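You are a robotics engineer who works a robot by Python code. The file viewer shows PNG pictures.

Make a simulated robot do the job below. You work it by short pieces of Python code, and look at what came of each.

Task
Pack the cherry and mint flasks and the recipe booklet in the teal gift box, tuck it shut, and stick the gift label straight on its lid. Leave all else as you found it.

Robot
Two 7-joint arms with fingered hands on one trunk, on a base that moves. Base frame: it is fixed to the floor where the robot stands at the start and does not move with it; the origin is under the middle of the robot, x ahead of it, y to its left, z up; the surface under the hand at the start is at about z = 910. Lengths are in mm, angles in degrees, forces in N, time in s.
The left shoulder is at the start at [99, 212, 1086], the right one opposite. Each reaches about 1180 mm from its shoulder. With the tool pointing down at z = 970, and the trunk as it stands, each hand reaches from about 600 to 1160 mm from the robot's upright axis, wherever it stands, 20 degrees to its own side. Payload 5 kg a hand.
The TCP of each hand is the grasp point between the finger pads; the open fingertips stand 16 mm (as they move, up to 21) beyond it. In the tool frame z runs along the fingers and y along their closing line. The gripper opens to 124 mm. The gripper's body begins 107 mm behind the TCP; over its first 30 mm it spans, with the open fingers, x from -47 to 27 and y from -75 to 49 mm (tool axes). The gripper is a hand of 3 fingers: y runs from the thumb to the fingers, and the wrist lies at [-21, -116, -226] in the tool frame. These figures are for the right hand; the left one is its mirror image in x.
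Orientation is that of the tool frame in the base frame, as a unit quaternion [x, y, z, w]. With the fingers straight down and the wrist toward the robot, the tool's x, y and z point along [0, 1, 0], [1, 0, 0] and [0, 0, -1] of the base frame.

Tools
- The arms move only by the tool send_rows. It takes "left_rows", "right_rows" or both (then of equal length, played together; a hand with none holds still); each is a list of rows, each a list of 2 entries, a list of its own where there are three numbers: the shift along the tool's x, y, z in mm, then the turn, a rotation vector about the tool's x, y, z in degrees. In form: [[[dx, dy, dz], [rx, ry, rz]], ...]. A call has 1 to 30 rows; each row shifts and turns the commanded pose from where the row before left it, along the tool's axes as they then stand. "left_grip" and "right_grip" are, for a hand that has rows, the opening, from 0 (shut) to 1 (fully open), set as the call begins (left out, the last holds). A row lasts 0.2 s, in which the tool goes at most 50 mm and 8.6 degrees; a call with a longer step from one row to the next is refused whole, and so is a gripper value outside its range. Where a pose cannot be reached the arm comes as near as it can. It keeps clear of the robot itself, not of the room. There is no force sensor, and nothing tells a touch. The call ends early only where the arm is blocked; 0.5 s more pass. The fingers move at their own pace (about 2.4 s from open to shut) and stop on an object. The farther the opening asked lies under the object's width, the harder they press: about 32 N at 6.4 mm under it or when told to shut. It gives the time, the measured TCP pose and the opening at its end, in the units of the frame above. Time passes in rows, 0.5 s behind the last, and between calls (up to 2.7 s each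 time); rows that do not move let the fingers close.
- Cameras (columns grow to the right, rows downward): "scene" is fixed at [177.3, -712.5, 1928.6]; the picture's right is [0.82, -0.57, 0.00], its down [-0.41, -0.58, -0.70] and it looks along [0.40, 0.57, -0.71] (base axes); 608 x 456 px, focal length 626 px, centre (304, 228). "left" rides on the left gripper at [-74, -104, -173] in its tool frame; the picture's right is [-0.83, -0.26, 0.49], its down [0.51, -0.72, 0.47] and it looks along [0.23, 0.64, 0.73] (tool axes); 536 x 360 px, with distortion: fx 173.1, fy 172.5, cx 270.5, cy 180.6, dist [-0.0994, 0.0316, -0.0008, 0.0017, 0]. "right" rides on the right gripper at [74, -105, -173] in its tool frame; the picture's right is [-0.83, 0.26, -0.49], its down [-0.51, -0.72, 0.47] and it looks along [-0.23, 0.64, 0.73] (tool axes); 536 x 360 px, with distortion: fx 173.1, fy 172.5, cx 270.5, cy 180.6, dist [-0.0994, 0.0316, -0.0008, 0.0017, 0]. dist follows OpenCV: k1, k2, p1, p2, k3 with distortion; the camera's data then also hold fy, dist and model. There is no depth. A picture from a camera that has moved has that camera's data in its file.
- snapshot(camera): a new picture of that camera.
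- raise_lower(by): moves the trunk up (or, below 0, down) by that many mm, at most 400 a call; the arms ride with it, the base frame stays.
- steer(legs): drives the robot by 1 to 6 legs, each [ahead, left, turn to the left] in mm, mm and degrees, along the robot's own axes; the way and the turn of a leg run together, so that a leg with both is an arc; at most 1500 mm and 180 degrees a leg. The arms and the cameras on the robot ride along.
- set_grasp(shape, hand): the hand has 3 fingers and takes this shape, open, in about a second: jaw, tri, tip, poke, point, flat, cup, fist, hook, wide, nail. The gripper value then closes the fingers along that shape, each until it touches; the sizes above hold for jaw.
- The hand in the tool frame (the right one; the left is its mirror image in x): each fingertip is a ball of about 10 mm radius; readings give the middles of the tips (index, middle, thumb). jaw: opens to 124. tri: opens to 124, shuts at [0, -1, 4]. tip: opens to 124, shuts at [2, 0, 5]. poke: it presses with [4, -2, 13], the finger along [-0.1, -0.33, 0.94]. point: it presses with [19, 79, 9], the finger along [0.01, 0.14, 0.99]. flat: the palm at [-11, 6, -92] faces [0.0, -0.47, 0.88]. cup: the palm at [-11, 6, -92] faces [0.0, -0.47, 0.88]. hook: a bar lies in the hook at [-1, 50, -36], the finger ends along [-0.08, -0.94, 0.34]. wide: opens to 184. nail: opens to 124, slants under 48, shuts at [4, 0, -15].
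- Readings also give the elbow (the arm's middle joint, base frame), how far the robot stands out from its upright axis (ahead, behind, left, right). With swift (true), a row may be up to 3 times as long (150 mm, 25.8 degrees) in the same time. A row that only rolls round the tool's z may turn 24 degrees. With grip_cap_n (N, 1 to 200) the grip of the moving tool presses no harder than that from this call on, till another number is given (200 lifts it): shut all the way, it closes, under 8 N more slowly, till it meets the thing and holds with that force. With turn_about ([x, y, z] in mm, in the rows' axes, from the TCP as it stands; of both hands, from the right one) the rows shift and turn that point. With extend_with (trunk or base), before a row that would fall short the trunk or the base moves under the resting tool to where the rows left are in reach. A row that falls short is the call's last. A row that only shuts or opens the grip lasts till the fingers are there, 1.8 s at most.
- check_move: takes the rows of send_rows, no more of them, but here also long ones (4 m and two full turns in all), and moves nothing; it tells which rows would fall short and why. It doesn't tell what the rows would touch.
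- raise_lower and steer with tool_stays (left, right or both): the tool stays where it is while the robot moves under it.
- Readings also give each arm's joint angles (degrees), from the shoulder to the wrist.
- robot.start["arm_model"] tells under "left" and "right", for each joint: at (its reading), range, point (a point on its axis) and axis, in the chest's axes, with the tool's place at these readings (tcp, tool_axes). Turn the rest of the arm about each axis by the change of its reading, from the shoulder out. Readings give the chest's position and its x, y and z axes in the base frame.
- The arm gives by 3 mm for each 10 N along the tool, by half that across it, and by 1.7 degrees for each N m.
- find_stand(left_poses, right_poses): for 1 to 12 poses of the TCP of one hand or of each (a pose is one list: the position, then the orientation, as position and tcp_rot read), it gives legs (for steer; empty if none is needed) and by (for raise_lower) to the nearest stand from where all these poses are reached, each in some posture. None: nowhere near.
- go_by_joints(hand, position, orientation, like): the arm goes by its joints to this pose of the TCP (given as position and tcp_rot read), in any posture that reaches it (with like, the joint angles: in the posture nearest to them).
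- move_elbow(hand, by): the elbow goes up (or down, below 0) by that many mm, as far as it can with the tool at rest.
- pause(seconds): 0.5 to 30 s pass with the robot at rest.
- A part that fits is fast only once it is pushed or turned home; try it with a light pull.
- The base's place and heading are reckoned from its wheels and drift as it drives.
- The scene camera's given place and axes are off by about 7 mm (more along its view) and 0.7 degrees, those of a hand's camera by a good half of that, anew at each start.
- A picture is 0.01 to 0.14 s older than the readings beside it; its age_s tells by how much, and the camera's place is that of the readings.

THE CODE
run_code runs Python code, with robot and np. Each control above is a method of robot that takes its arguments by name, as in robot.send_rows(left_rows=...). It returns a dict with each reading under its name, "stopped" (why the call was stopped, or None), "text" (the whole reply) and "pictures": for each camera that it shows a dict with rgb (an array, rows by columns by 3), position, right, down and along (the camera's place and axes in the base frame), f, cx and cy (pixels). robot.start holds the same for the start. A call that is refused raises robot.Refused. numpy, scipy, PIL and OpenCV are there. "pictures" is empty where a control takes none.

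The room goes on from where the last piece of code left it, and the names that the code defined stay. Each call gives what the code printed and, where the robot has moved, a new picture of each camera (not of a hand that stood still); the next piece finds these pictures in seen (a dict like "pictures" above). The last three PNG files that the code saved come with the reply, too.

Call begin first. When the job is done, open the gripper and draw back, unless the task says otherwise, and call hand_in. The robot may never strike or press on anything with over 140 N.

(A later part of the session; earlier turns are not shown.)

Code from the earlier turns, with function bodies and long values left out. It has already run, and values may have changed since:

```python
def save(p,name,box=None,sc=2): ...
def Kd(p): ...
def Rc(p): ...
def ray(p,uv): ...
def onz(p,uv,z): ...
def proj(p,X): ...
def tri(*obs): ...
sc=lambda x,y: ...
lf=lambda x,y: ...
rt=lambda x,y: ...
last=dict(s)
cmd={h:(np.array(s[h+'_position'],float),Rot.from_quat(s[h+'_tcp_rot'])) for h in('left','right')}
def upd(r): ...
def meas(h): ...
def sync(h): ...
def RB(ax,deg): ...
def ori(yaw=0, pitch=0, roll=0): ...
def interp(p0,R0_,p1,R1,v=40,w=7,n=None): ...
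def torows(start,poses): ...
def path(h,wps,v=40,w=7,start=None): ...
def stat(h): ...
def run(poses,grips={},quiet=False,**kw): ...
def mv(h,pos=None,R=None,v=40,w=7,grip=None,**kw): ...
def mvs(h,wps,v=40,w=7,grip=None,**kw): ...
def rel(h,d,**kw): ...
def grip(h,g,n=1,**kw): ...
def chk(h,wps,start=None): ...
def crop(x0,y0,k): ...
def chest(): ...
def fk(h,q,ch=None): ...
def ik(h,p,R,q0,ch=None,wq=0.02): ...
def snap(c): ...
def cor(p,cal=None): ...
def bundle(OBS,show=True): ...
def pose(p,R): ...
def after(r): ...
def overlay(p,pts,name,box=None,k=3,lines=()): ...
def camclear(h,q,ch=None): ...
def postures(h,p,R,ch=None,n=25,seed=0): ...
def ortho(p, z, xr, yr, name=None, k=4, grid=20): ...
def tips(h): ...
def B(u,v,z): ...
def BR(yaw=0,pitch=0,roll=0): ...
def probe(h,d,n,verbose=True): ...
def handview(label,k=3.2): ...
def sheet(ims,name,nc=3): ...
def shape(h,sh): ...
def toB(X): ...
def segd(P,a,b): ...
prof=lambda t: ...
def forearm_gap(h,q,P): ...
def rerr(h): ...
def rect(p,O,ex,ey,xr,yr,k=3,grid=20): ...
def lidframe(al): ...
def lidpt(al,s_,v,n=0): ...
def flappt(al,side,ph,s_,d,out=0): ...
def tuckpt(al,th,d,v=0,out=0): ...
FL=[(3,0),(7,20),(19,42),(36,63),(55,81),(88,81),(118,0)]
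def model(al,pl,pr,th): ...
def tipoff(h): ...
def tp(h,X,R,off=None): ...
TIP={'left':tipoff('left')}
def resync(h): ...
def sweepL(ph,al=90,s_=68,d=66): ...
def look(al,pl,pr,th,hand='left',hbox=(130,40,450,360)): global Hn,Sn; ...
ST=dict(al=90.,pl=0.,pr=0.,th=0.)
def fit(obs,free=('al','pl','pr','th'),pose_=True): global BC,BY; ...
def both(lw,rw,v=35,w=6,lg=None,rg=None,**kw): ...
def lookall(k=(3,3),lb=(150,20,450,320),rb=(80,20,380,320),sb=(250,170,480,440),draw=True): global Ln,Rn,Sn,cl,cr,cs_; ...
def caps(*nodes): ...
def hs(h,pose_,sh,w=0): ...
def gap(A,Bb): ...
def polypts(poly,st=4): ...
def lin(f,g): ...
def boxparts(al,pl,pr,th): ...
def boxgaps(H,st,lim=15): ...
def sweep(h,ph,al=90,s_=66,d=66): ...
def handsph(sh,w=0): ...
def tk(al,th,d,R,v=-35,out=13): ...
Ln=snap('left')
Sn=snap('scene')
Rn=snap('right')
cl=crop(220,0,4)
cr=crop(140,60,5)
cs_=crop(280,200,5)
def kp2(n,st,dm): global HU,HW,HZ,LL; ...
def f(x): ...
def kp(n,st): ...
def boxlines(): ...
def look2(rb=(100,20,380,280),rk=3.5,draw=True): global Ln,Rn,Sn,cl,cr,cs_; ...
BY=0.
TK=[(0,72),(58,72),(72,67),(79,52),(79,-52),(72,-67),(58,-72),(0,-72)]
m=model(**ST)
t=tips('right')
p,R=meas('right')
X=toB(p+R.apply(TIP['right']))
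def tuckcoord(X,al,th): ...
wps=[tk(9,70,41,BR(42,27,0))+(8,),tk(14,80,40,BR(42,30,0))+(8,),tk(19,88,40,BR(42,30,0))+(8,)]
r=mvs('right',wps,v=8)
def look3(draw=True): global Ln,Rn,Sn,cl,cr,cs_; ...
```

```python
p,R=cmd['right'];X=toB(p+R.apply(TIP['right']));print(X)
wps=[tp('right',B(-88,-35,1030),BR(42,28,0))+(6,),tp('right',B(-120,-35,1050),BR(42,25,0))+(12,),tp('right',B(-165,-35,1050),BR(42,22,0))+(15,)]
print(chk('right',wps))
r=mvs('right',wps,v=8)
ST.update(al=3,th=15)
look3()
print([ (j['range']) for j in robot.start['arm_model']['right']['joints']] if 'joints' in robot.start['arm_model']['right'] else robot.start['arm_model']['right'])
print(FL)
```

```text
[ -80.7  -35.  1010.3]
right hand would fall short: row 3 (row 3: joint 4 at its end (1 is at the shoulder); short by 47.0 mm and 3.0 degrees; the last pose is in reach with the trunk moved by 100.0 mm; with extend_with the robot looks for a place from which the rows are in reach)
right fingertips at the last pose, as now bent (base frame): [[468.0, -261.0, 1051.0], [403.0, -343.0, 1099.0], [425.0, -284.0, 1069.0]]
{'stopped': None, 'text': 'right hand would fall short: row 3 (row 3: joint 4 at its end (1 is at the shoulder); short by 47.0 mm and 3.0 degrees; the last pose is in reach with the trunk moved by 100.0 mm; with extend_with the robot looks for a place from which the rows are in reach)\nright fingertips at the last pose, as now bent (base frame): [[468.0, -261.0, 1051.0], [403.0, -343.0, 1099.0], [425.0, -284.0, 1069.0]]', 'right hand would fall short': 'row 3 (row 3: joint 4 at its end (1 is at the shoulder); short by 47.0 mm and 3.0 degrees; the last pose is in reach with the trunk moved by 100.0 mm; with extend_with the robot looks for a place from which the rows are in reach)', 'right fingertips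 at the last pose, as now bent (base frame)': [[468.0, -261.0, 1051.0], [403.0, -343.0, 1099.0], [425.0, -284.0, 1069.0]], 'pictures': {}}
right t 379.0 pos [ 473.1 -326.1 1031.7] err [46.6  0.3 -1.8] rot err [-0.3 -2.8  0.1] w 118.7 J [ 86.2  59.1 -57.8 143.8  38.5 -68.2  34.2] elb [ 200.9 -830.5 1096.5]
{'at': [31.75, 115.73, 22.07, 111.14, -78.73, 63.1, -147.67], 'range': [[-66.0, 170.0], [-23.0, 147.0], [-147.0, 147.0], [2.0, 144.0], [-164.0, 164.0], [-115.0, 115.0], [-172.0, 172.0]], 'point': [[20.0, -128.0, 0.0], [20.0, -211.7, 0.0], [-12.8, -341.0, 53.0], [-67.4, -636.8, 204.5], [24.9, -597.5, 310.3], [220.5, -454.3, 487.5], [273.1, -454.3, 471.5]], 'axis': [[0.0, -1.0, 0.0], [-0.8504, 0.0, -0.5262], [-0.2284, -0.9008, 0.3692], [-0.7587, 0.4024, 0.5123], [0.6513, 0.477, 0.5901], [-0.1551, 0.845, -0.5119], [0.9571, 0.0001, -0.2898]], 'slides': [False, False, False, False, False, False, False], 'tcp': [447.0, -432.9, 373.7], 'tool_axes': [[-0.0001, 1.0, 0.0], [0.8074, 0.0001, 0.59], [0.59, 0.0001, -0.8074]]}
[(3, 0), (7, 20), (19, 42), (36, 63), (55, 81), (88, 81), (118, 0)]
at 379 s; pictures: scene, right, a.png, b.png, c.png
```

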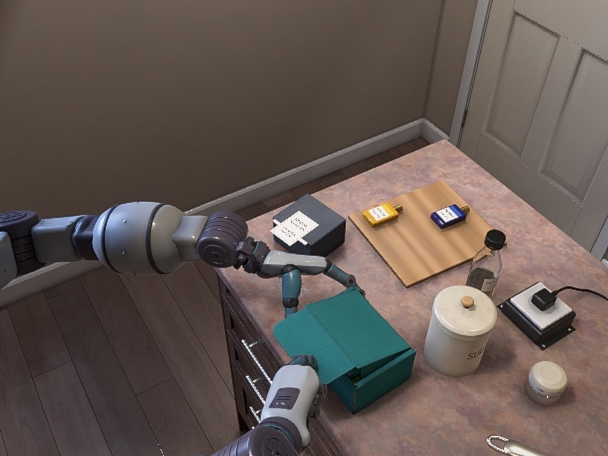

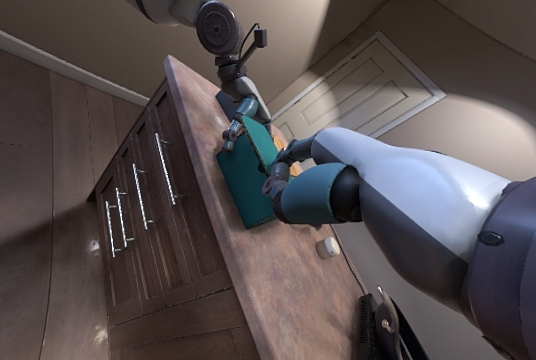

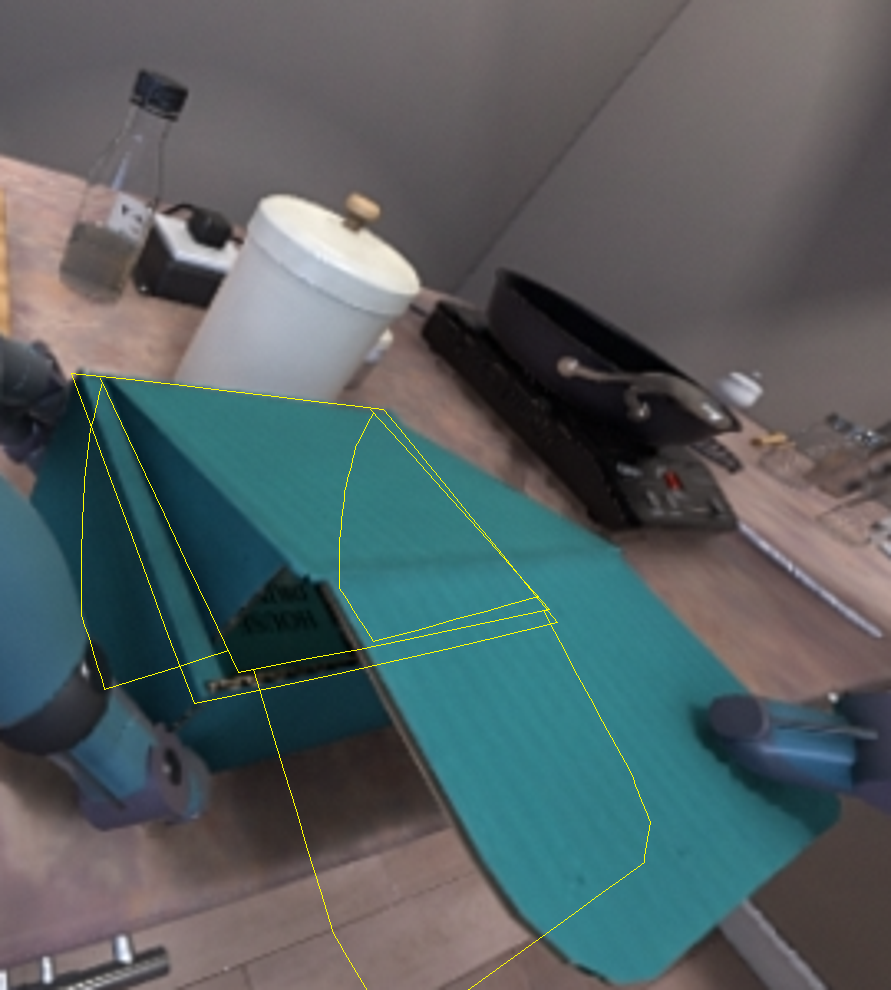

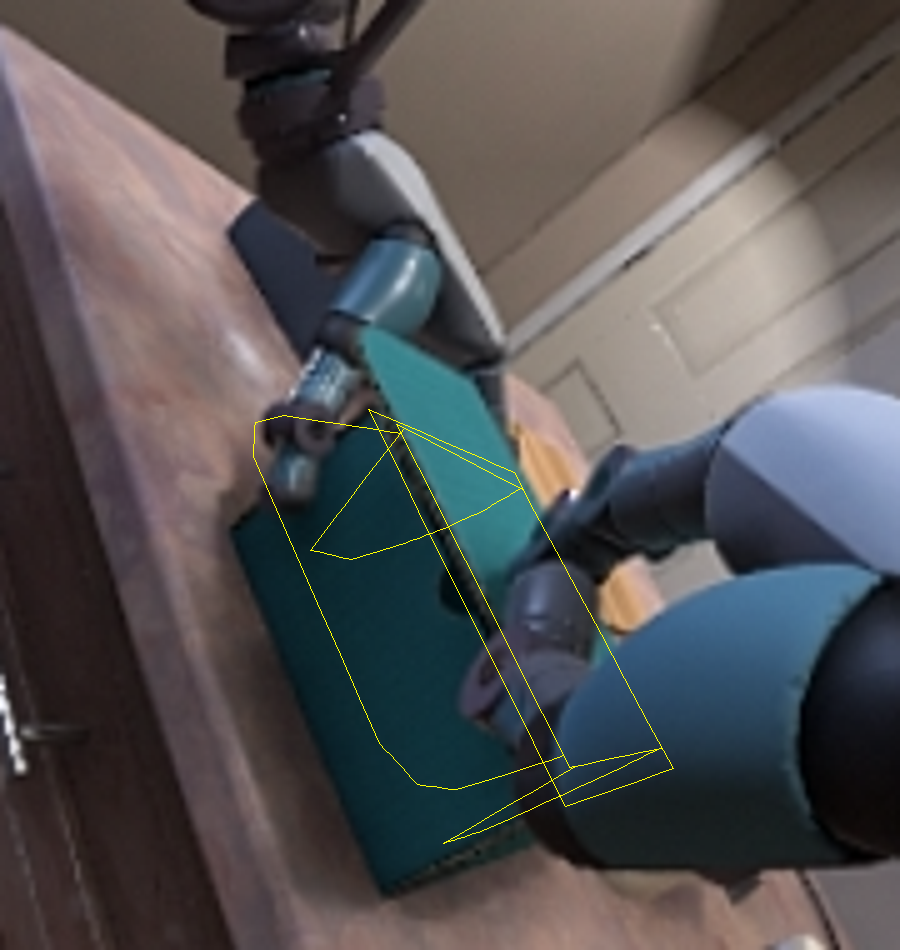

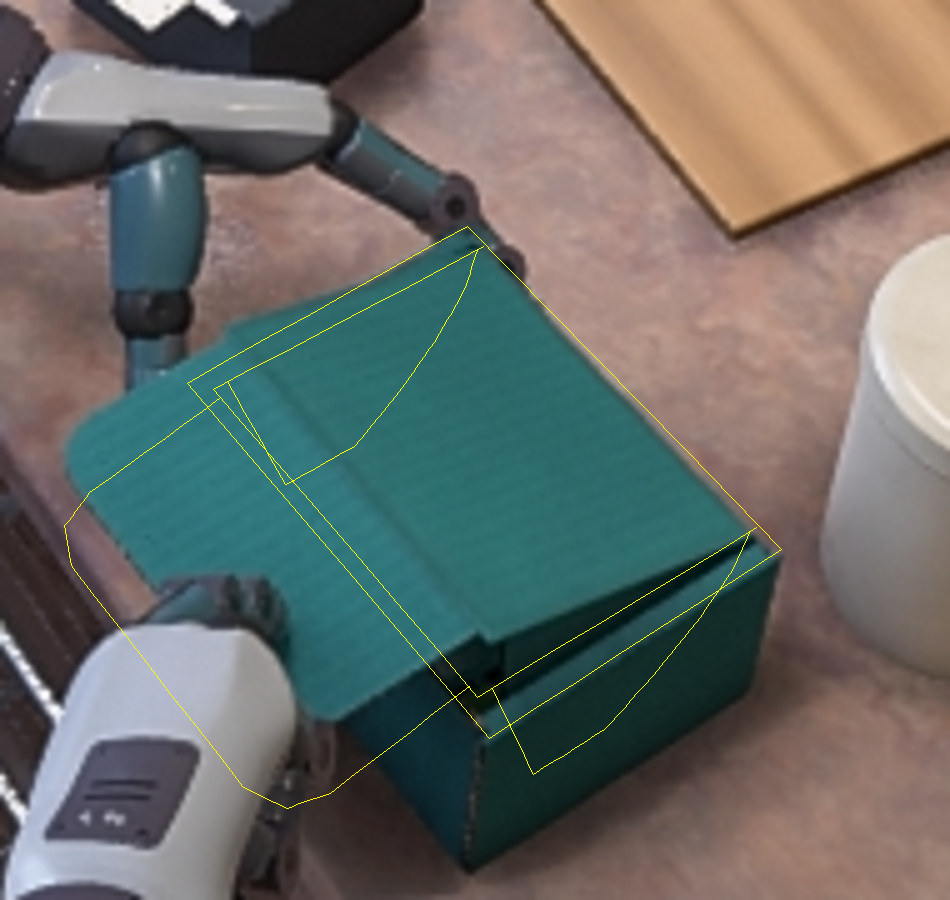

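```python
sync('right') if False else None
cmd['right']=meas('right')
```

```text
at 379 s; pictures: none, as the robot has not moved
```

```python
def pin(al,th,d=62,v=-15,yaw=30,lag=0):
    ph=th-al
    return (B(*tuckpt(al,th,d,v,0)),RB('z',BY)*RB('y',-(90+ph-lag))*ori(0)*RB('y',-yaw))
q0=np.array(last['right joints'] if 'right joints' in last else [86.2,59.1,-57.8,143.8,38.5,-68.2,34.2])
P0=pin(38,12);print(P0[1].as_matrix())
for sh in([0,0,0],[0,0,-100],[80,0,0]):
  for yaw in(0,30,45):
    q=q0.copy();print('shift',sh,'yaw',yaw)
    for al,th in[(38,12),(55,40),(75,70),(100,107)]:
        p,R=pin(al,th,yaw=yaw);q,e,er=ik('right',p+sh,R,q)
        print('  ',al,th,q.round(),round(e,1),round(er,1),camclear('right',q),boxgaps(hs('right',(p,R),'jaw',3),dict(al=al,th=th,pl=91,pr=91),25))
```

```text
[[ 0.4  0.4  0.8]
 [ 0.9 -0.  -0.5]
 [-0.2  0.9 -0.4]]
shift [0, 0, 0] yaw 0
   38 12 [ 72.  33. -64. 138. -39. -86.  66.] 0.0 0.0 (-81, 74) [(0, 'thumb', 'tuck')]
   55 40 [ 72.  34. -67. 134. -52. -79.  73.] 0.0 0.0 (-92, 59) [(0, 'thumb', 'tuck')]
   75 70 [ 74.  35. -69. 126. -63. -74.  83.] 0.0 0.0 (-102, 40) [(0, 'thumb', 'tuck')]
   100 107 [ 76.  33. -72. 112. -79. -73.  99.] 0.0 0.0 (-108, 19) [(0, 'thumb', 'tuck')]
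shift [0, 0, 0] yaw 30
   38 12 [  83.   20.  -77.  127.  -53. -115.   48.] 0.0 0.0 (-30, 105) [(0, 'thumb', 'tuck')]
   55 40 [  84.   22.  -79.  123.  -61. -111.   55.] 0.0 0.0 (-44, 100) [(0, 'thumb', 'tuck')]
   75 70 [  86.   22.  -81.  115.  -67. -107.   64.] 0.0 0.0 (-58, 93) [(0, 'thumb', 'tuck')]
   100 107 [  87.   21.  -84.  102.  -75. -106.   79.] 0.0 0.0 (-73, 82) [(0, 'thumb', 'tuck'), (24, 'body', 'front')]
shift [0, 0, 0] yaw 45
   38 12 [  77.   13.  -71.  119.  -69. -115.   33.] 0.0 0.0 (-10, 109) [(0, 'thumb', 'tuck')]
   55 40 [  78.   14.  -73.  114.  -74. -112.   42.] 0.0 0.0 (-26, 106) [(0, 'thumb', 'tuck')]
   75 70 [  80.   14.  -74.  107.  -78. -110.   53.] 0.0 0.0 (-42, 101) [(0, 'thumb', 'tuck')]
   100 107 [  82.   13.  -75.   94.  -83. -109.   69.] 0.0 0.0 (-60, 92) [(21, 'thumb', 'flapL'), (0, 'thumb', 'tuck'), (8, 'body', 'front'), (7, 'body', 'wallL')]
shift [0, 0, -100] yaw 0
   38 12 [ 66.  36. -71. 133. -50. -81.  76.] 0.0 0.0 (-93, 57) [(0, 'thumb', 'tuck')]
   55 40 [ 67.  36. -73. 127. -63. -78.  84.] 0.0 0.0 (-101, 43) [(0, 'thumb', 'tuck')]
   75 70 [ 69.  35. -74. 119. -73. -76.  93.] 0.0 0.0 (-106, 29) [(0, 'thumb', 'tuck')]
   100 107 [ 72.  32. -77. 104. -87. -77. 108.] 0.0 0.0 (-106, 27) [(0, 'thumb', 'tuck')]
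shift [0, 0, -100] yaw 30
   38 12 [  79.   22.  -84.  122.  -57. -115.   59.] 0.0 0.0 (-43, 101) [(0, 'thumb', 'tuck')]
   55 40 [  80.   23.  -87.  117.  -65. -113.   65.] 0.0 0.0 (-53, 96) [(0, 'thumb', 'tuck')]
   75 70 [  82.   22.  -88.  109.  -70. -111.   74.] 0.0 0.0 (-63, 90) [(0, 'thumb', 'tuck')]
   100 107 [  84.   19.  -89.   94.  -77. -110.   87.] 0.0 0.0 (-71, 83) [(0, 'thumb', 'tuck'), (24, 'body', 'front')]
shift [0, 0, -100] yaw 45
   38 12 [  71.   15.  -76.  114.  -71. -115.   44.] 0.0 0.0 (-25, 107) [(0, 'thumb', 'tuck')]
   55 40 [  73.   15.  -77.  108.  -77. -113.   52.] 0.0 0.0 (-37, 103) [(0, 'thumb', 'tuck')]
   75 70 [  75.   15.  -78.  100.  -81. -112.   62.] 0.0 0.0 (-50, 97) [(0, 'thumb', 'tuck')]
   100 107 [  77.   12.  -78.   85.  -85. -113.   77.] 0.0 0.0 (-62, 90) [(21, 'thumb', 'flapL'), (0, 'thumb', 'tuck'), (8, 'body', 'front'), (7, 'body', 'wallL')]
shift [80, 0, 0] yaw 0
   38 12 [ 75.  32. -62. 129. -35. -78.  69.] 0.0 0.0 (-89, 63) [(0, 'thumb', 'tuck')]
   55 40 [ 75.  33. -64. 124. -49. -72.  77.] 0.0 0.0 (-99, 47) [(0, 'thumb', 'tuck')]
   75 70 [ 76.  32. -66. 115. -62. -68.  88.] 0.0 0.0 (-106, 27) [(0, 'thumb', 'tuck')]
   100 107 [ 79.  29. -70. 100. -79. -68. 106.] 0.0 0.0 (-109, 9) [(0, 'thumb', 'tuck')]
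shift [80, 0, 0] yaw 30
   38 12 [  90.   22.  -79.  118.  -43. -111.   58.] 0.0 0.0 (-46, 99) [(0, 'thumb', 'tuck')]
   55 40 [  91.   22.  -82.  113.  -52. -108.   65.] 0.0 0.0 (-58, 93) [(0, 'thumb', 'tuck')]
   75 70 [  92.   21.  -84.  105.  -59. -106.   74.] 0.0 0.0 (-69, 85) [(0, 'thumb', 'tuck')]
   100 107 [  93.   18.  -87.   90.  -67. -104.   88.] 0.0 0.0 (-80, 75) [(0, 'thumb', 'tuck'), (24, 'body', 'front')]
shift [80, 0, 0] yaw 45
   38 12 [  85.   14.  -74.  110.  -57. -115.   44.] 0.0 0.0 (-25, 107) [(0, 'thumb', 'tuck')]
   55 40 [  87.   15.  -76.  105.  -63. -112.   52.] 0.0 0.0 (-38, 102) [(0, 'thumb', 'tuck')]
   75 70 [  88.   14.  -78.   96.  -68. -110.   63.] 0.0 0.0 (-53, 96) [(0, 'thumb', 'tuck')]
   100 107 [  89.   11.  -79.   81.  -74. -110.   78.] 0.0 0.0 (-67, 86) [(21, 'thumb', 'flapL'), (0, 'thumb', 'tuck'), (8, 'body', 'front'), (7, 'body', 'wallL')]
at 379 s; pictures: none, as the robot has not moved
```

```python
def ikpath(h,wps,q0=None):
    q=np.array(q0 if q0 is not None else JQ(h),float)
    for w in wps:
        q,e,er=ik(h,w[0],w[1],q);print('  ',q.round(),round(e,1),round(er,1),camclear(h,q))
    return q
print([k for k in last.keys()])
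```

```text
['stopped', 'text', 'time', 'left_position', 'left_tcp_rot', 'left_grip_width', 'left_shape', 'left_fingertips', 'left_joint angles', 'left_elbow', 'right_position', 'right_tcp_rot', 'right_grip_width', 'right_shape', 'right_fingertips', 'right_joint angles', 'right_elbow', 'trunk travel left (down, up)', 'robot x, y, heading', 'stands out', 'chest position', 'chest axes', 'pictures', 'arm_model', "right joints allow a turn about the tool's z of", "left joints allow a turn about the tool's z of", 'right hand out of reach, approached as far as the arm can']
at 379 s; pictures: none, as the robot has not moved
```

```python
JQ=lambda h:np.array(last[h+'_joint angles'],float)
print(last['right hand out of reach, approached as far as the arm can'], last['trunk travel left (down, up)'])
p,R=cmd['right'];X=toB(p+R.apply(TIP['right']));print(X)
wps=[tp('right',B(-105,-30,1065),BR(40,32,0))+(8,)]
ikpath('right',wps)
wps2=[tp('right',B(-92,-25,1100),BR(35,42,0))+(10,),tp('right',B(-75,-20,1150),BR(30,52,0))+(12,),tp('right',B(-75,-20,1190),BR(25,58,0))+(12,)]
ikpath('right',wps2)
r=mvs('right',wps,v=8)
```

```text
row 9 (row 9: joint 4 at its end (1 is at the shoulder); short by 13.0 mm and 1.0 degrees) [-419.0, 144.0]
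[-119.4  -34.6 1049.9]
   [ 85.  58. -59. 144.  28. -67.  37.] 4.3 0.5 (-55, 95)
   [ 83.  55. -59. 144.  14. -68.  42.] 15.3 1.1 (-61, 91)
   [ 80.  51. -58. 144.  -0. -69.  44.] 13.4 0.5 (-64, 88)
   [ 76.  46. -54. 144.  -9. -71.  45.] 17.9 0.2 (-64, 89)
right t 379.6 pos [ 480.8 -324.8 1033.5] err [-7.3 -5.1 -6.7] rot err [-1.   5.   1.1] w 118.7 J [ 85.5  58.5 -57.8 143.7  35.6 -67.8  34.8] elb [ 201.2 -829.6 1090.9]
at 380 s; pictures: scene, right
```

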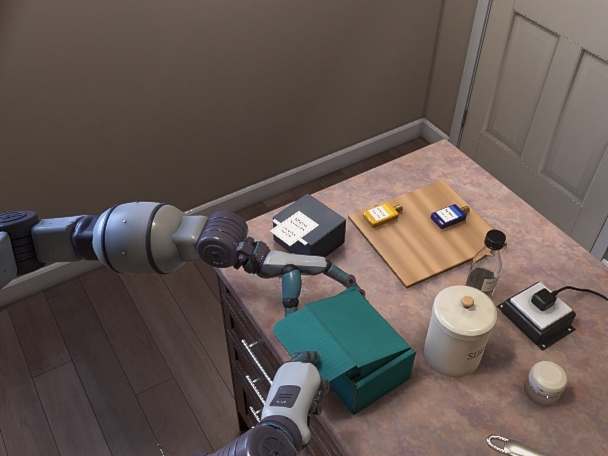

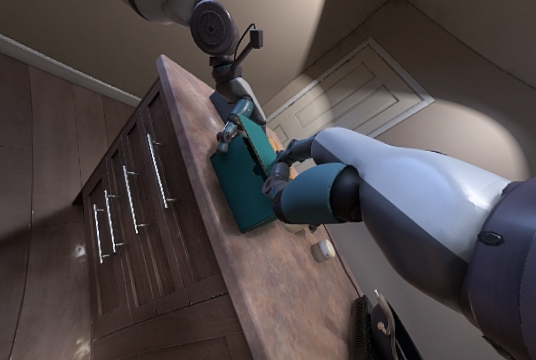

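```python
def run(poses,grips={},quiet=False,**kw):
    n=max(len(v) for v in poses.values())
    poses={h:v+[v[-1]]*(n-len(v)) for h,v in poses.items()}
    for i in range(0,n,30):
        a=dict(kw)
        for h,v in poses.items():
            a[h+'_rows']=torows(cmd[h],v[i:i+30])
            if i==0 and grips.get(h) is not None: a[h+'_grip']=float(grips[h])
        r0=robot.send_rows(**a);r=upd(r0)
        for h,v in poses.items(): cmd[h]=v[i:i+30][-1]
        short=[k for k in r0 if 'out of reach' in k]
        if r0['stopped'] or short:
            print('STOPPED',r0['stopped'],[r0[k] for k in short])
            for h in poses: stat(h);sync(h)
            raise RuntimeError('stopped')
    if not quiet:
        for h in poses: stat(h)
    return r
sync('right')
L0=meas('left');Lc0=cmd['left'];print(L0[0],Lc0[0],last['stands out'],last['robot x, y, heading'])
r=robot.steer(legs=[[-90,0,0]],tool_stays='both');upd(r);print(r['text'])
print(meas('left')[0]-L0[0],np.degrees((meas('left')[1]*L0[1].inv()).as_rotvec()))
sync('right');sync('left')
ST.update(al=19,th=20)
look3()
```

```text
[ 633.4 -153.2  954.3] [ 632.8 -152.7  954. ] [848.0, 264.0, 657.0, 691.0] [-117.1, -223.9, 0.0]
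time: 382.0
left_position: [633.4, -153.2, 954.5]
left_tcp_rot: [0.646, 0.624, -0.316, 0.305]
left_grip_width: 135.6
left_shape: wide
left_fingertips: [[-8.9, 75.3, 0.2], [14.5, 70.8, 5.3], [0.6, -74.2, -0.2]]
left_joint angles: [77.8, 42.5, -49.0, 94.9, 74.4, -42.3, 50.7]
left_elbow: [165.1, 287.2, 1000.3]
right_position: [481.7, -323.9, 1034.3]
right_tcp_rot: [0.399, 0.887, 0.095, 0.213]
right_grip_width: 118.7
right_shape: point
right_fingertips: [[17.5, 77.7, 0.6], [-13.9, -9.5, -68.9], [22.2, 36.9, -33.4]]
right_joint angles: [88.5, 54.4, -58.9, 131.4, 38.8, -62.4, 28.2]
right_elbow: [145.4, -808.4, 1087.1]
trunk travel left (down, up): [-419.0, 144.0]
robot x, y, heading: [-207.7, -226.1, 0.6]
stands out: [937.0, 264.0, 612.0, 671.0]
chest position: [-148.9, -228.3, 1232.5]
chest axes: [[0.8804, 0.0022, -0.4741], [-0.0026, 1.0, 0.0], [0.4741, 0.0012, 0.8804]]
[0.  0.  0.2] [ 0.   0.1 -0.2]
at 382 s; pictures: scene, a.png, b.png, c.png
```

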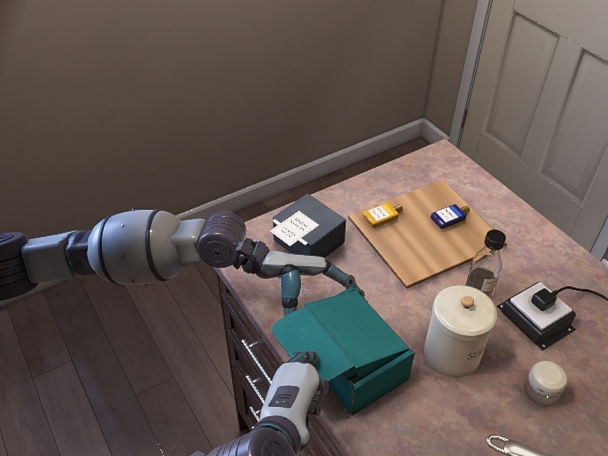

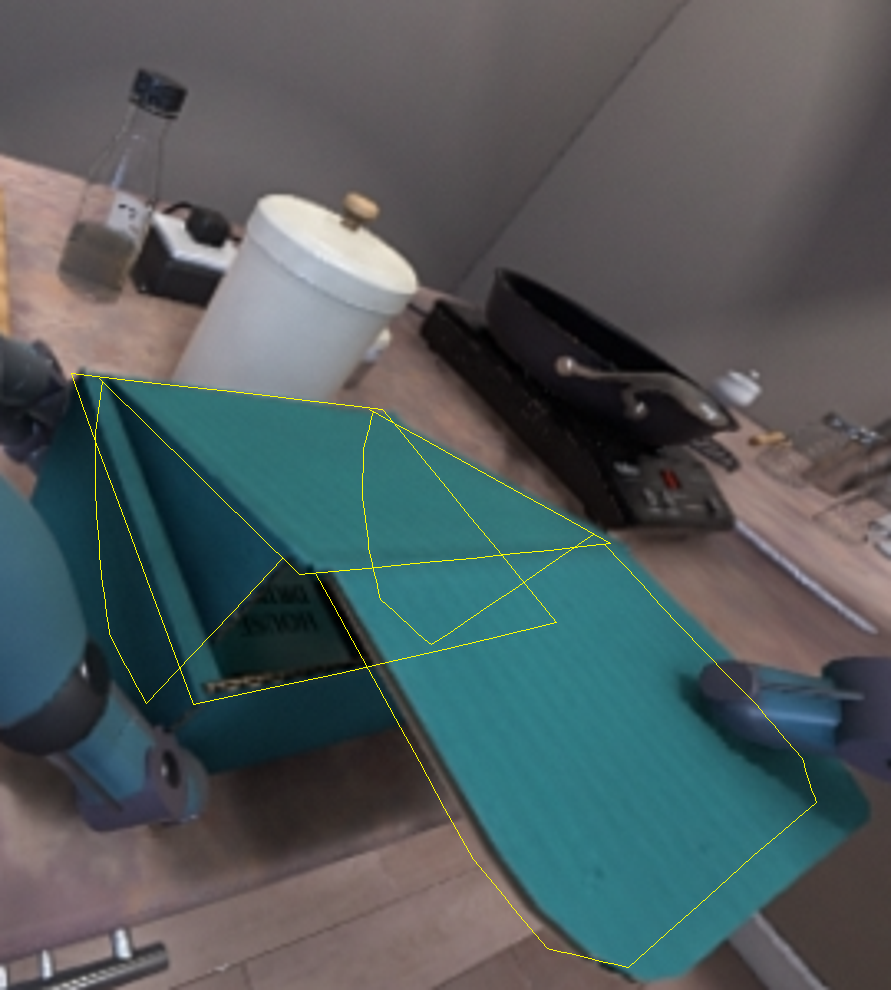

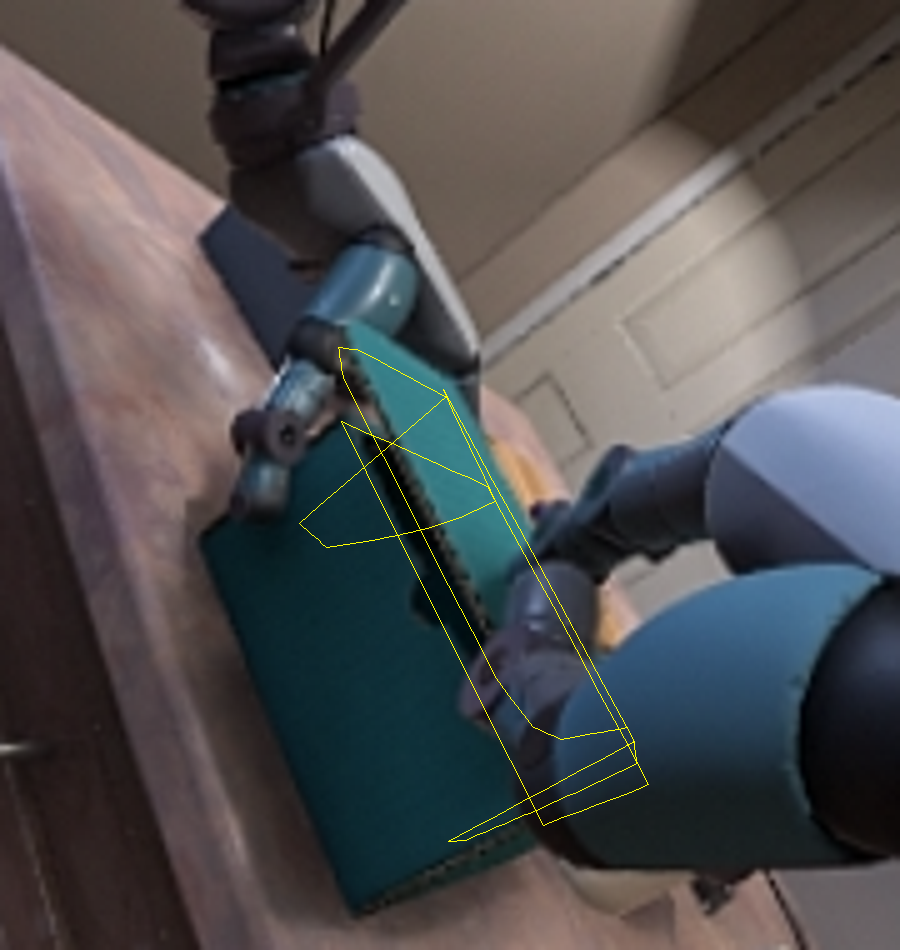

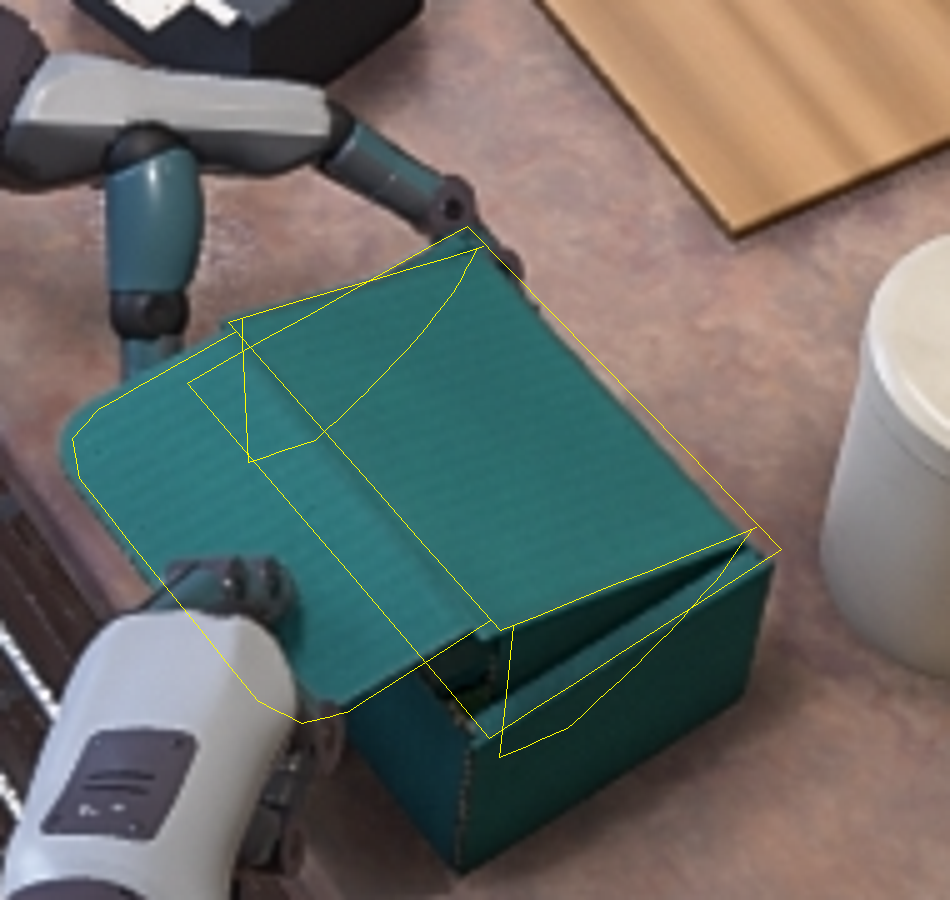

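```python
wps=[tp('right',B(-112,-32,1080),BR(38,34,0))+(8,),tp('right',B(-100,-30,1115),BR(35,42,0))+(10,),tp('right',B(-95,-25,1160),BR(30,52,0))+(12,),tp('right',B(-130,-25,1185),BR(22,60,0))+(15,)]
ikpath('right',wps)
c=robot.check_move(right_rows=torows(cmd['right'],[(w[0],w[1]) for w in wps]));print(c['text'])
if 'fall short' not in c['text']:
    r=mvs('right',wps,v=8)
    ST.update(al=38,th=12)
    Ln=snap('left');Sn=snap('scene');Rn=snap('right')
    overlay(Ln,{},'a.png',(230,20,536,300),3.2,());overlay(Rn,{},'b.png',(100,40,380,300),3.5,());overlay(Sn,{},'c.png',(250,240,440,420),5,())
    cl=crop(230,20,3.2);cr=crop(100,40,3.5);cs_=crop(250,240,5)
```

```text
[ 86.  54. -57. 135.  28. -63.  34.] 0.0 0.0 (-52, 96)
   [ 84.  52. -56. 136.  18. -63.  37.] 0.0 0.0 (-56, 94)
   [ 81.  49. -54. 137.   3. -64.  41.] 0.0 0.0 (-62, 90)
   [ 74.  46. -54. 142. -14. -69.  48.] 0.0 0.0 (-69, 85)
every row is in reach
right fingertips at the last pose, as now bent (base frame): [[503.0, -251.0, 1186.0], [409.0, -313.0, 1161.0], [455.0, -261.0, 1168.0]]
right t 385.2 pos [ 470.5 -296.4 1129. ] err [-0.4  0.5  0.1] rot err [ 0.1 -0.1 -0.1] w 118.7 J [ 74.4  46.3 -54.2 141.8 -14.8 -69.4  48.7] elb [ 140.3 -765.4  996.7]
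at 385 s; pictures: scene, right, a.png, b.png, c.png
```

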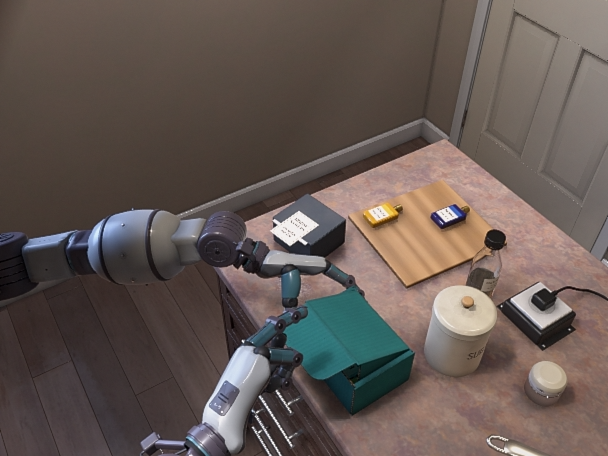

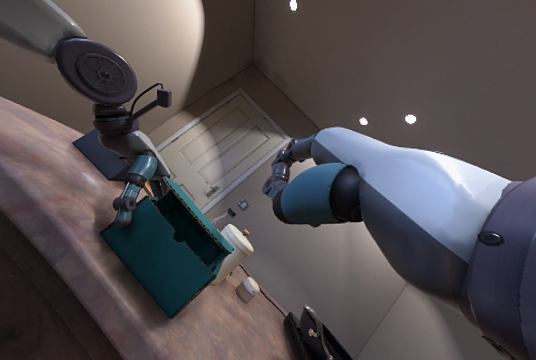

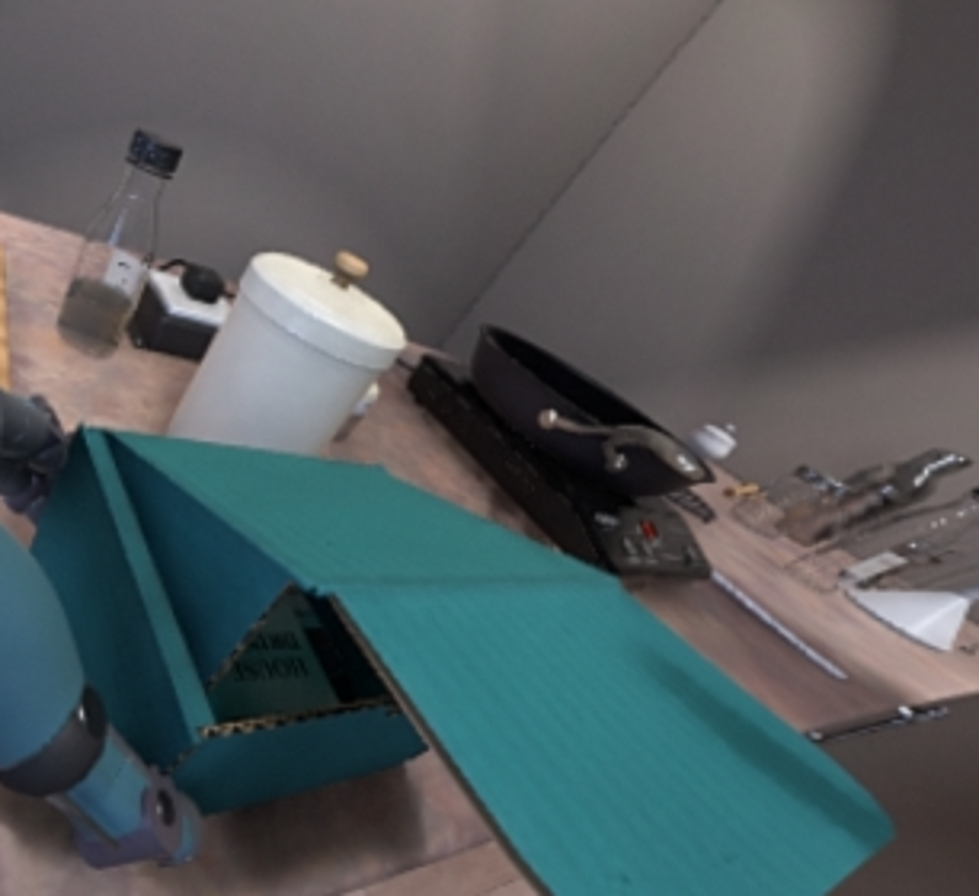

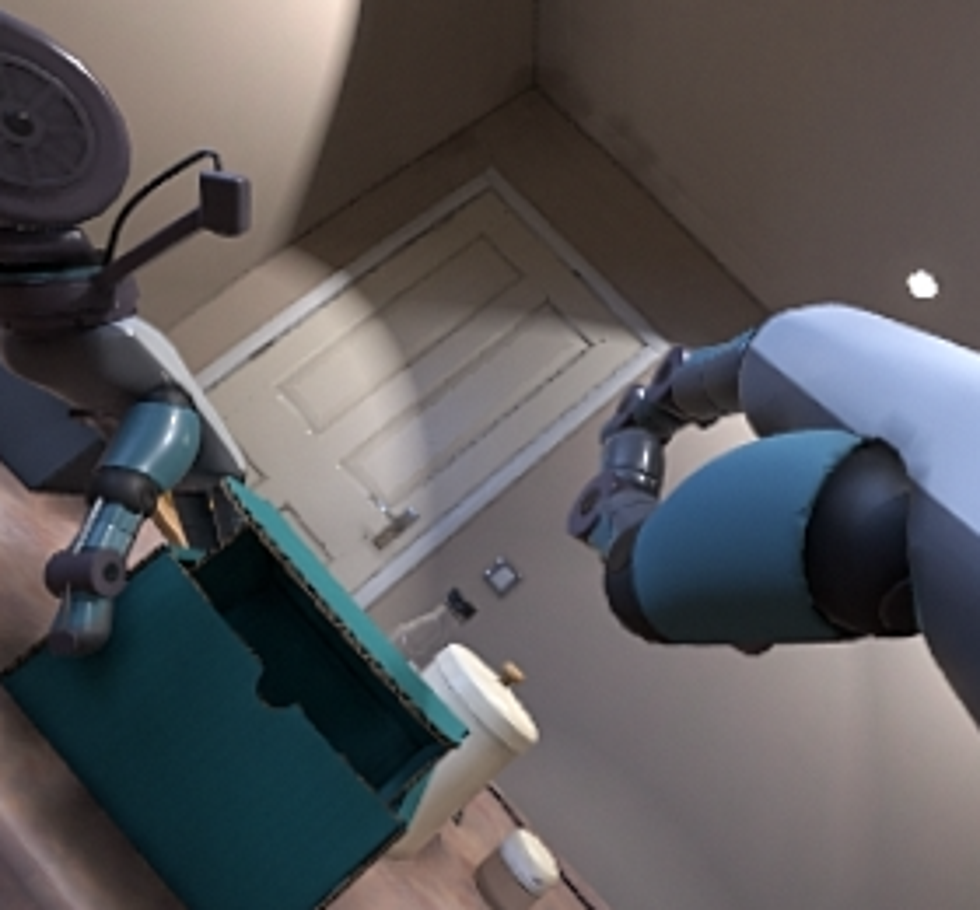

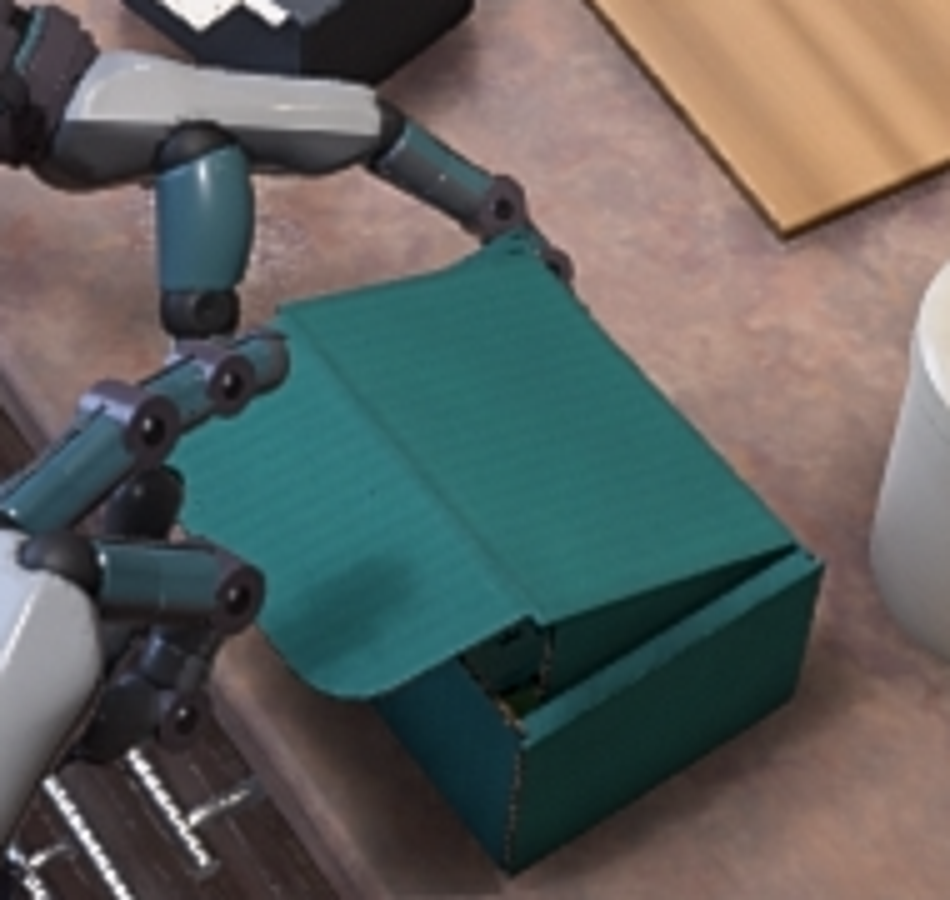

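```python
obs=[(Sn,'FRt',cs_(528,748)),(Sn,'FRb',cs_(512,876)),(Sn,'RRt',cs_(824,563)),(Sn,'RRb',cs_(796,697)),(Sn,'lidL',cs_(278,306)),(Sn,'lidR',cs_(545,626)),
(Ln,'FLt',cl(192,742)),(Ln,'RLt',cl(82,427)),(Ln,'lidL',cl(316,594)),(Ln,'FRb',cl(428,750)),
(Rn,'FLt',cr(166,546)),(Rn,'FRt',cr(408,828)),(Rn,'FLb',cr(0,678))]
ST.update(al=21,th=18)
fit(obs,('al',))
m=model(**ST)
overlay(Ln,{},'a.png',(230,80,536,360),3.2,m);overlay(Rn,{},'b.png',(90,150,260,330),5.5,m);overlay(Sn,{},'c.png',(250,240,440,420),5,m)
print(toB(tri((cor(Sn),cs_(278,306)),(cor(Ln),cl(316,594)))[0]) if isinstance(tri((cor(Sn),cs_(278,306)),(cor(Ln),cl(316,594))),tuple) else toB(tri((cor(Sn),cs_(278,306)),(cor(Ln),cl(316,594)))))
```

```text
box [ 631.2 -228.6    0. ] -1.7 {'al': np.float64(22.9), 'pl': np.float64(91.4), 'pr': np.float64(90.8), 'th': 18} res [0.1 0.4 1.2 0.7 1.7 0.9 2.  0.3 1.2 6.8 3.2 3.7 1.3]
[ -53.3   78.1 1052.6]
at 385 s; pictures: a.png, b.png, c.png
```

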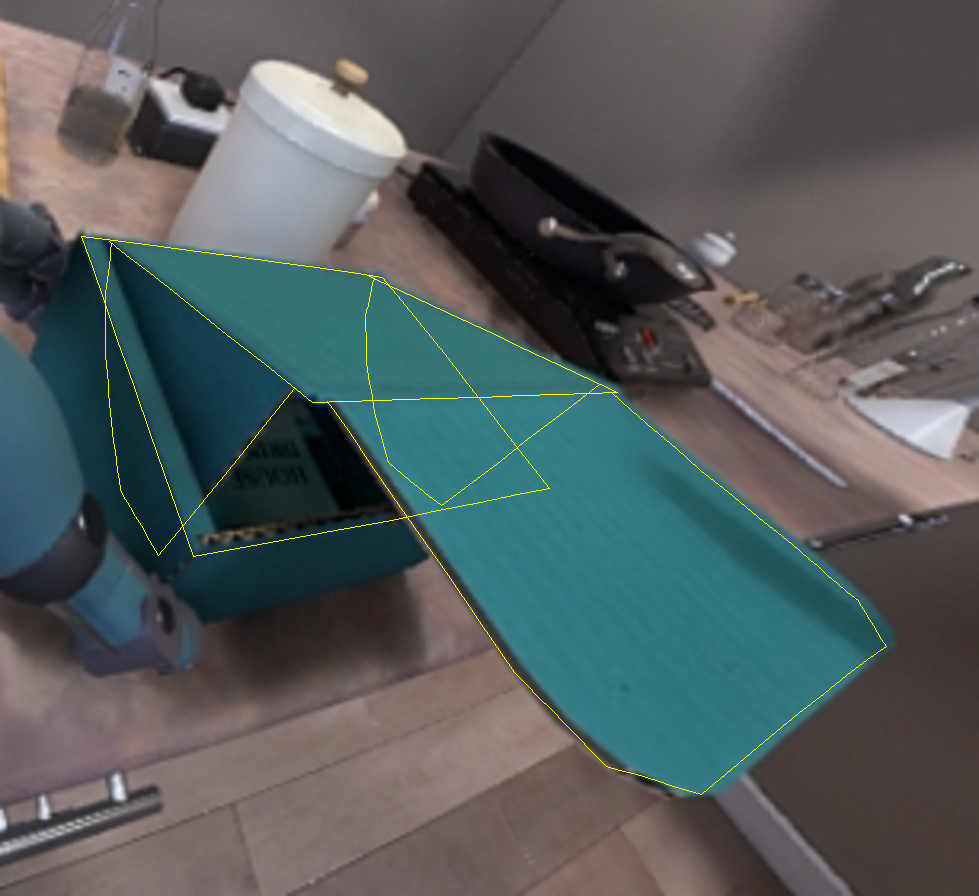

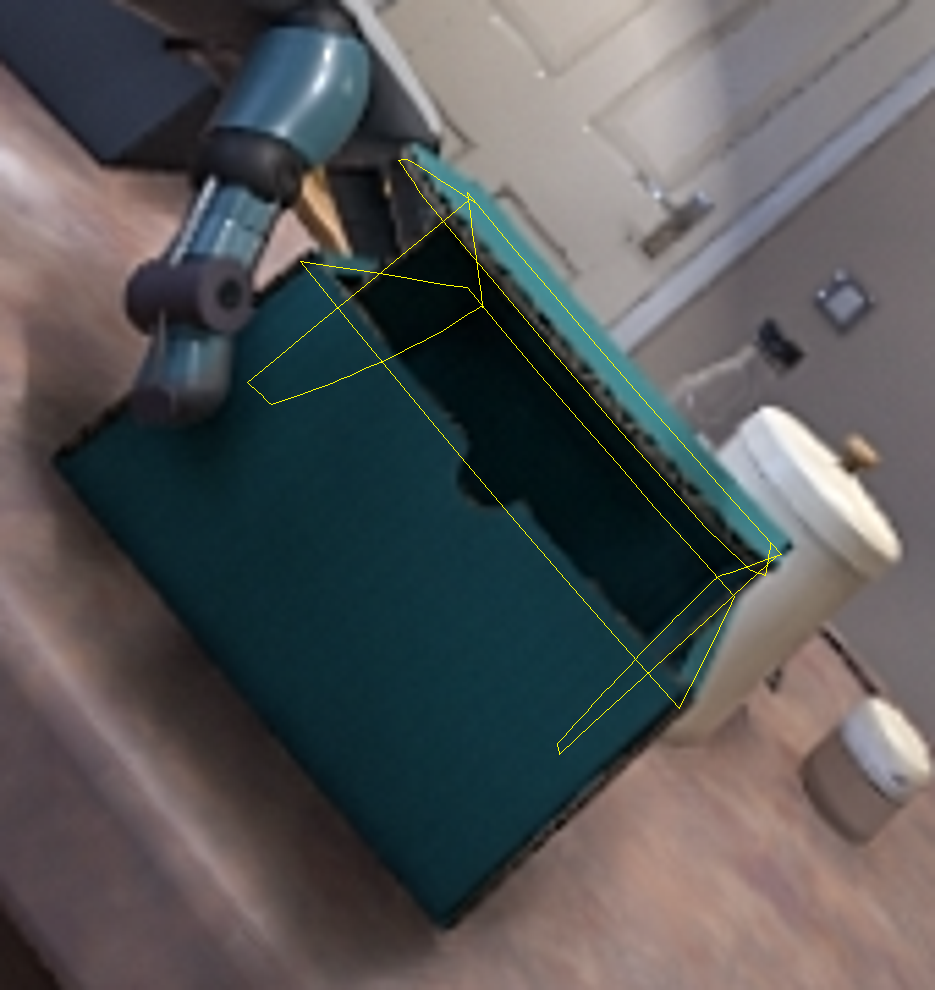

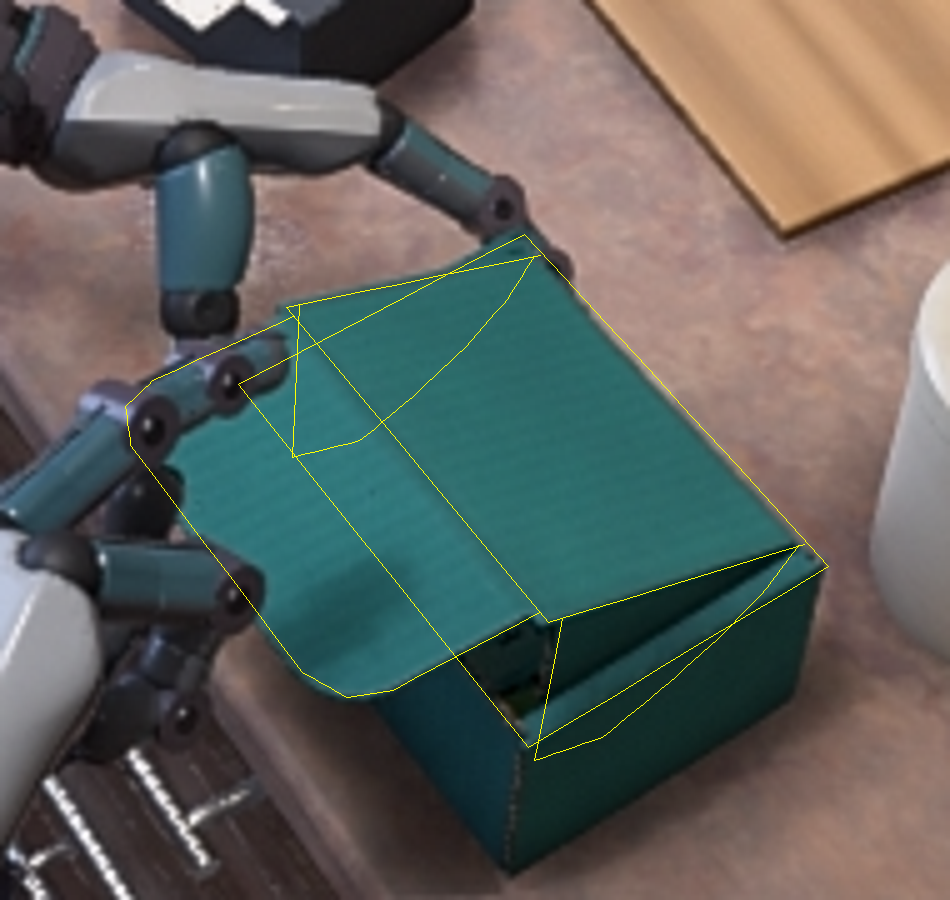

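```python
YW=8
pre=pin(22.9,18,d=112,v=-15,yaw=YW,lag=5);g0=pin(22.9,18,d=62,v=-15,yaw=YW,lag=5)
seq=[(30,27),(40,39),(50,51),(60,62),(70,73),(80,84),(90,95),(100,106)]
lags=[5,5,5,5,5,5,5,5]
arc=[pin(a,t,d=62,v=-15,yaw=YW,lag=l) for (a,t),l in zip(seq,lags)]
ikpath('right',[pre,g0]+arc)
for (a,t),P in zip([(22.9,18)]+seq,[g0]+arc):
    H=hs('right',P,'jaw',3);print(a,t,P[0].round(),boxgaps(H,dict(al=a,th=t,pl=91,pr=91),30),gap(H,hs('left',meas('left'),'wide',135)))
print([g for g in boxgaps(hs('right',meas('right'),'jaw',124),ST,60)])
```

```text
[ 64.  29. -69. 126. -70. -83.  73.] 0.0 0.0 (-90, 62)
   [ 67.  29. -67. 121. -68. -80.  77.] 0.0 0.0 (-95, 54)
   [ 68.  29. -67. 120. -69. -79.  78.] 0.0 0.0 (-96, 52)
   [ 69.  28. -67. 118. -69. -78.  79.] 0.0 0.0 (-97, 50)
   [ 71.  28. -66. 116. -70. -77.  81.] 0.0 0.0 (-99, 47)
   [ 72.  28. -66. 114. -70. -76.  82.] 0.0 0.0 (-100, 44)
   [ 73.  27. -65. 112. -70. -75.  83.] 0.0 0.0 (-102, 41)
   [ 75.  27. -65. 109. -70. -74.  86.] 0.0 0.0 (-103, 36)
   [ 76.  26. -65. 105. -71. -72.  88.] 0.0 0.0 (-105, 31)
   [ 77.  25. -65. 101. -73. -71.  91.] 0.0 0.0 (-106, 26)
22.9 18 [ 518. -240. 1056.] [(-1, 'index', 'tuck')] (113, 'thumb', 'thumb')
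30 27 [ 525. -240. 1068.] [(-1, 'index', 'tuck')] (119, 'thumb', 'thumb')
40 39 [ 537. -241. 1084.] [(-1, 'index', 'tuck')] (126, 'thumb', 'thumb')
50 51 [ 552. -241. 1097.] [(-1, 'index', 'tuck')] (128, 'thumb', 'thumb')
60 62 [ 570. -242. 1108.] [(-1, 'index', 'tuck')] (121, 'body', 'thumb')
70 73 [ 590. -242. 1116.] [(-1, 'index', 'tuck')] (103, 'body', 'thumb')
80 84 [ 611. -243. 1121.] [(-1, 'index', 'tuck')] (83, 'body', 'thumb')
90 95 [ 632. -244. 1121.] [(-1, 'index', 'tuck')] (61, 'body', 'thumb')
100 106 [ 654. -244. 1118.] [(-1, 'index', 'tuck')] (38, 'body', 'thumb')
[]
at 385 s; pictures: none, as the robot has not moved
```

```python
shape('right','jaw')
mid=(np.array([455,-255,1100.]),pre[1])
r=mvs('right',[(np.array([452,-290,1125.]),cmd['right'][1],10),mid+(20,),pre+(15,)],grip=40/124)
grip('right',40/124,n=2)
def look4(draw=True,lb=(230,20,536,360),lk=3,rb=(150,40,350,260),rk=4.5,sb=(250,220,440,420)):
    global Ln,Rn,Sn,cl,cr,cs_
    Ln=snap('left');Sn=snap('scene');Rn=snap('right');m=model(**ST) if draw else ()
    overlay(Ln,{},'a.png',lb,lk,m);overlay(Rn,{},'b.png',rb,rk,m);overlay(Sn,{},'c.png',sb,4.5,m)
    cl=crop(*lb[:2],lk);cr=crop(*rb[:2],rk);cs_=crop(*sb[:2],4.5)
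look4()
```

```text
right t 388.9 pos [ 468.4 -239.4 1059.8] err [ 0.3 -0.7 -0.7] rot err [-0.2  0.  -0.2] w 39.3 J [ 58.9  27.  -63.4 126.2 -72.3 -77.5  71.2] elb [ 110.5 -628.5  853.5]
right t 389.3 pos [ 468.4 -239.5 1060.1] err [ 0.3 -0.8 -0.4] rot err [-0.2 -0.  -0.3] w 39.3 J [ 58.9  27.  -63.4 126.3 -72.2 -77.4  71.2] elb [ 110.5 -628.5  853.5]
at 389 s; pictures: scene, right, a.png, b.png, c.png
```

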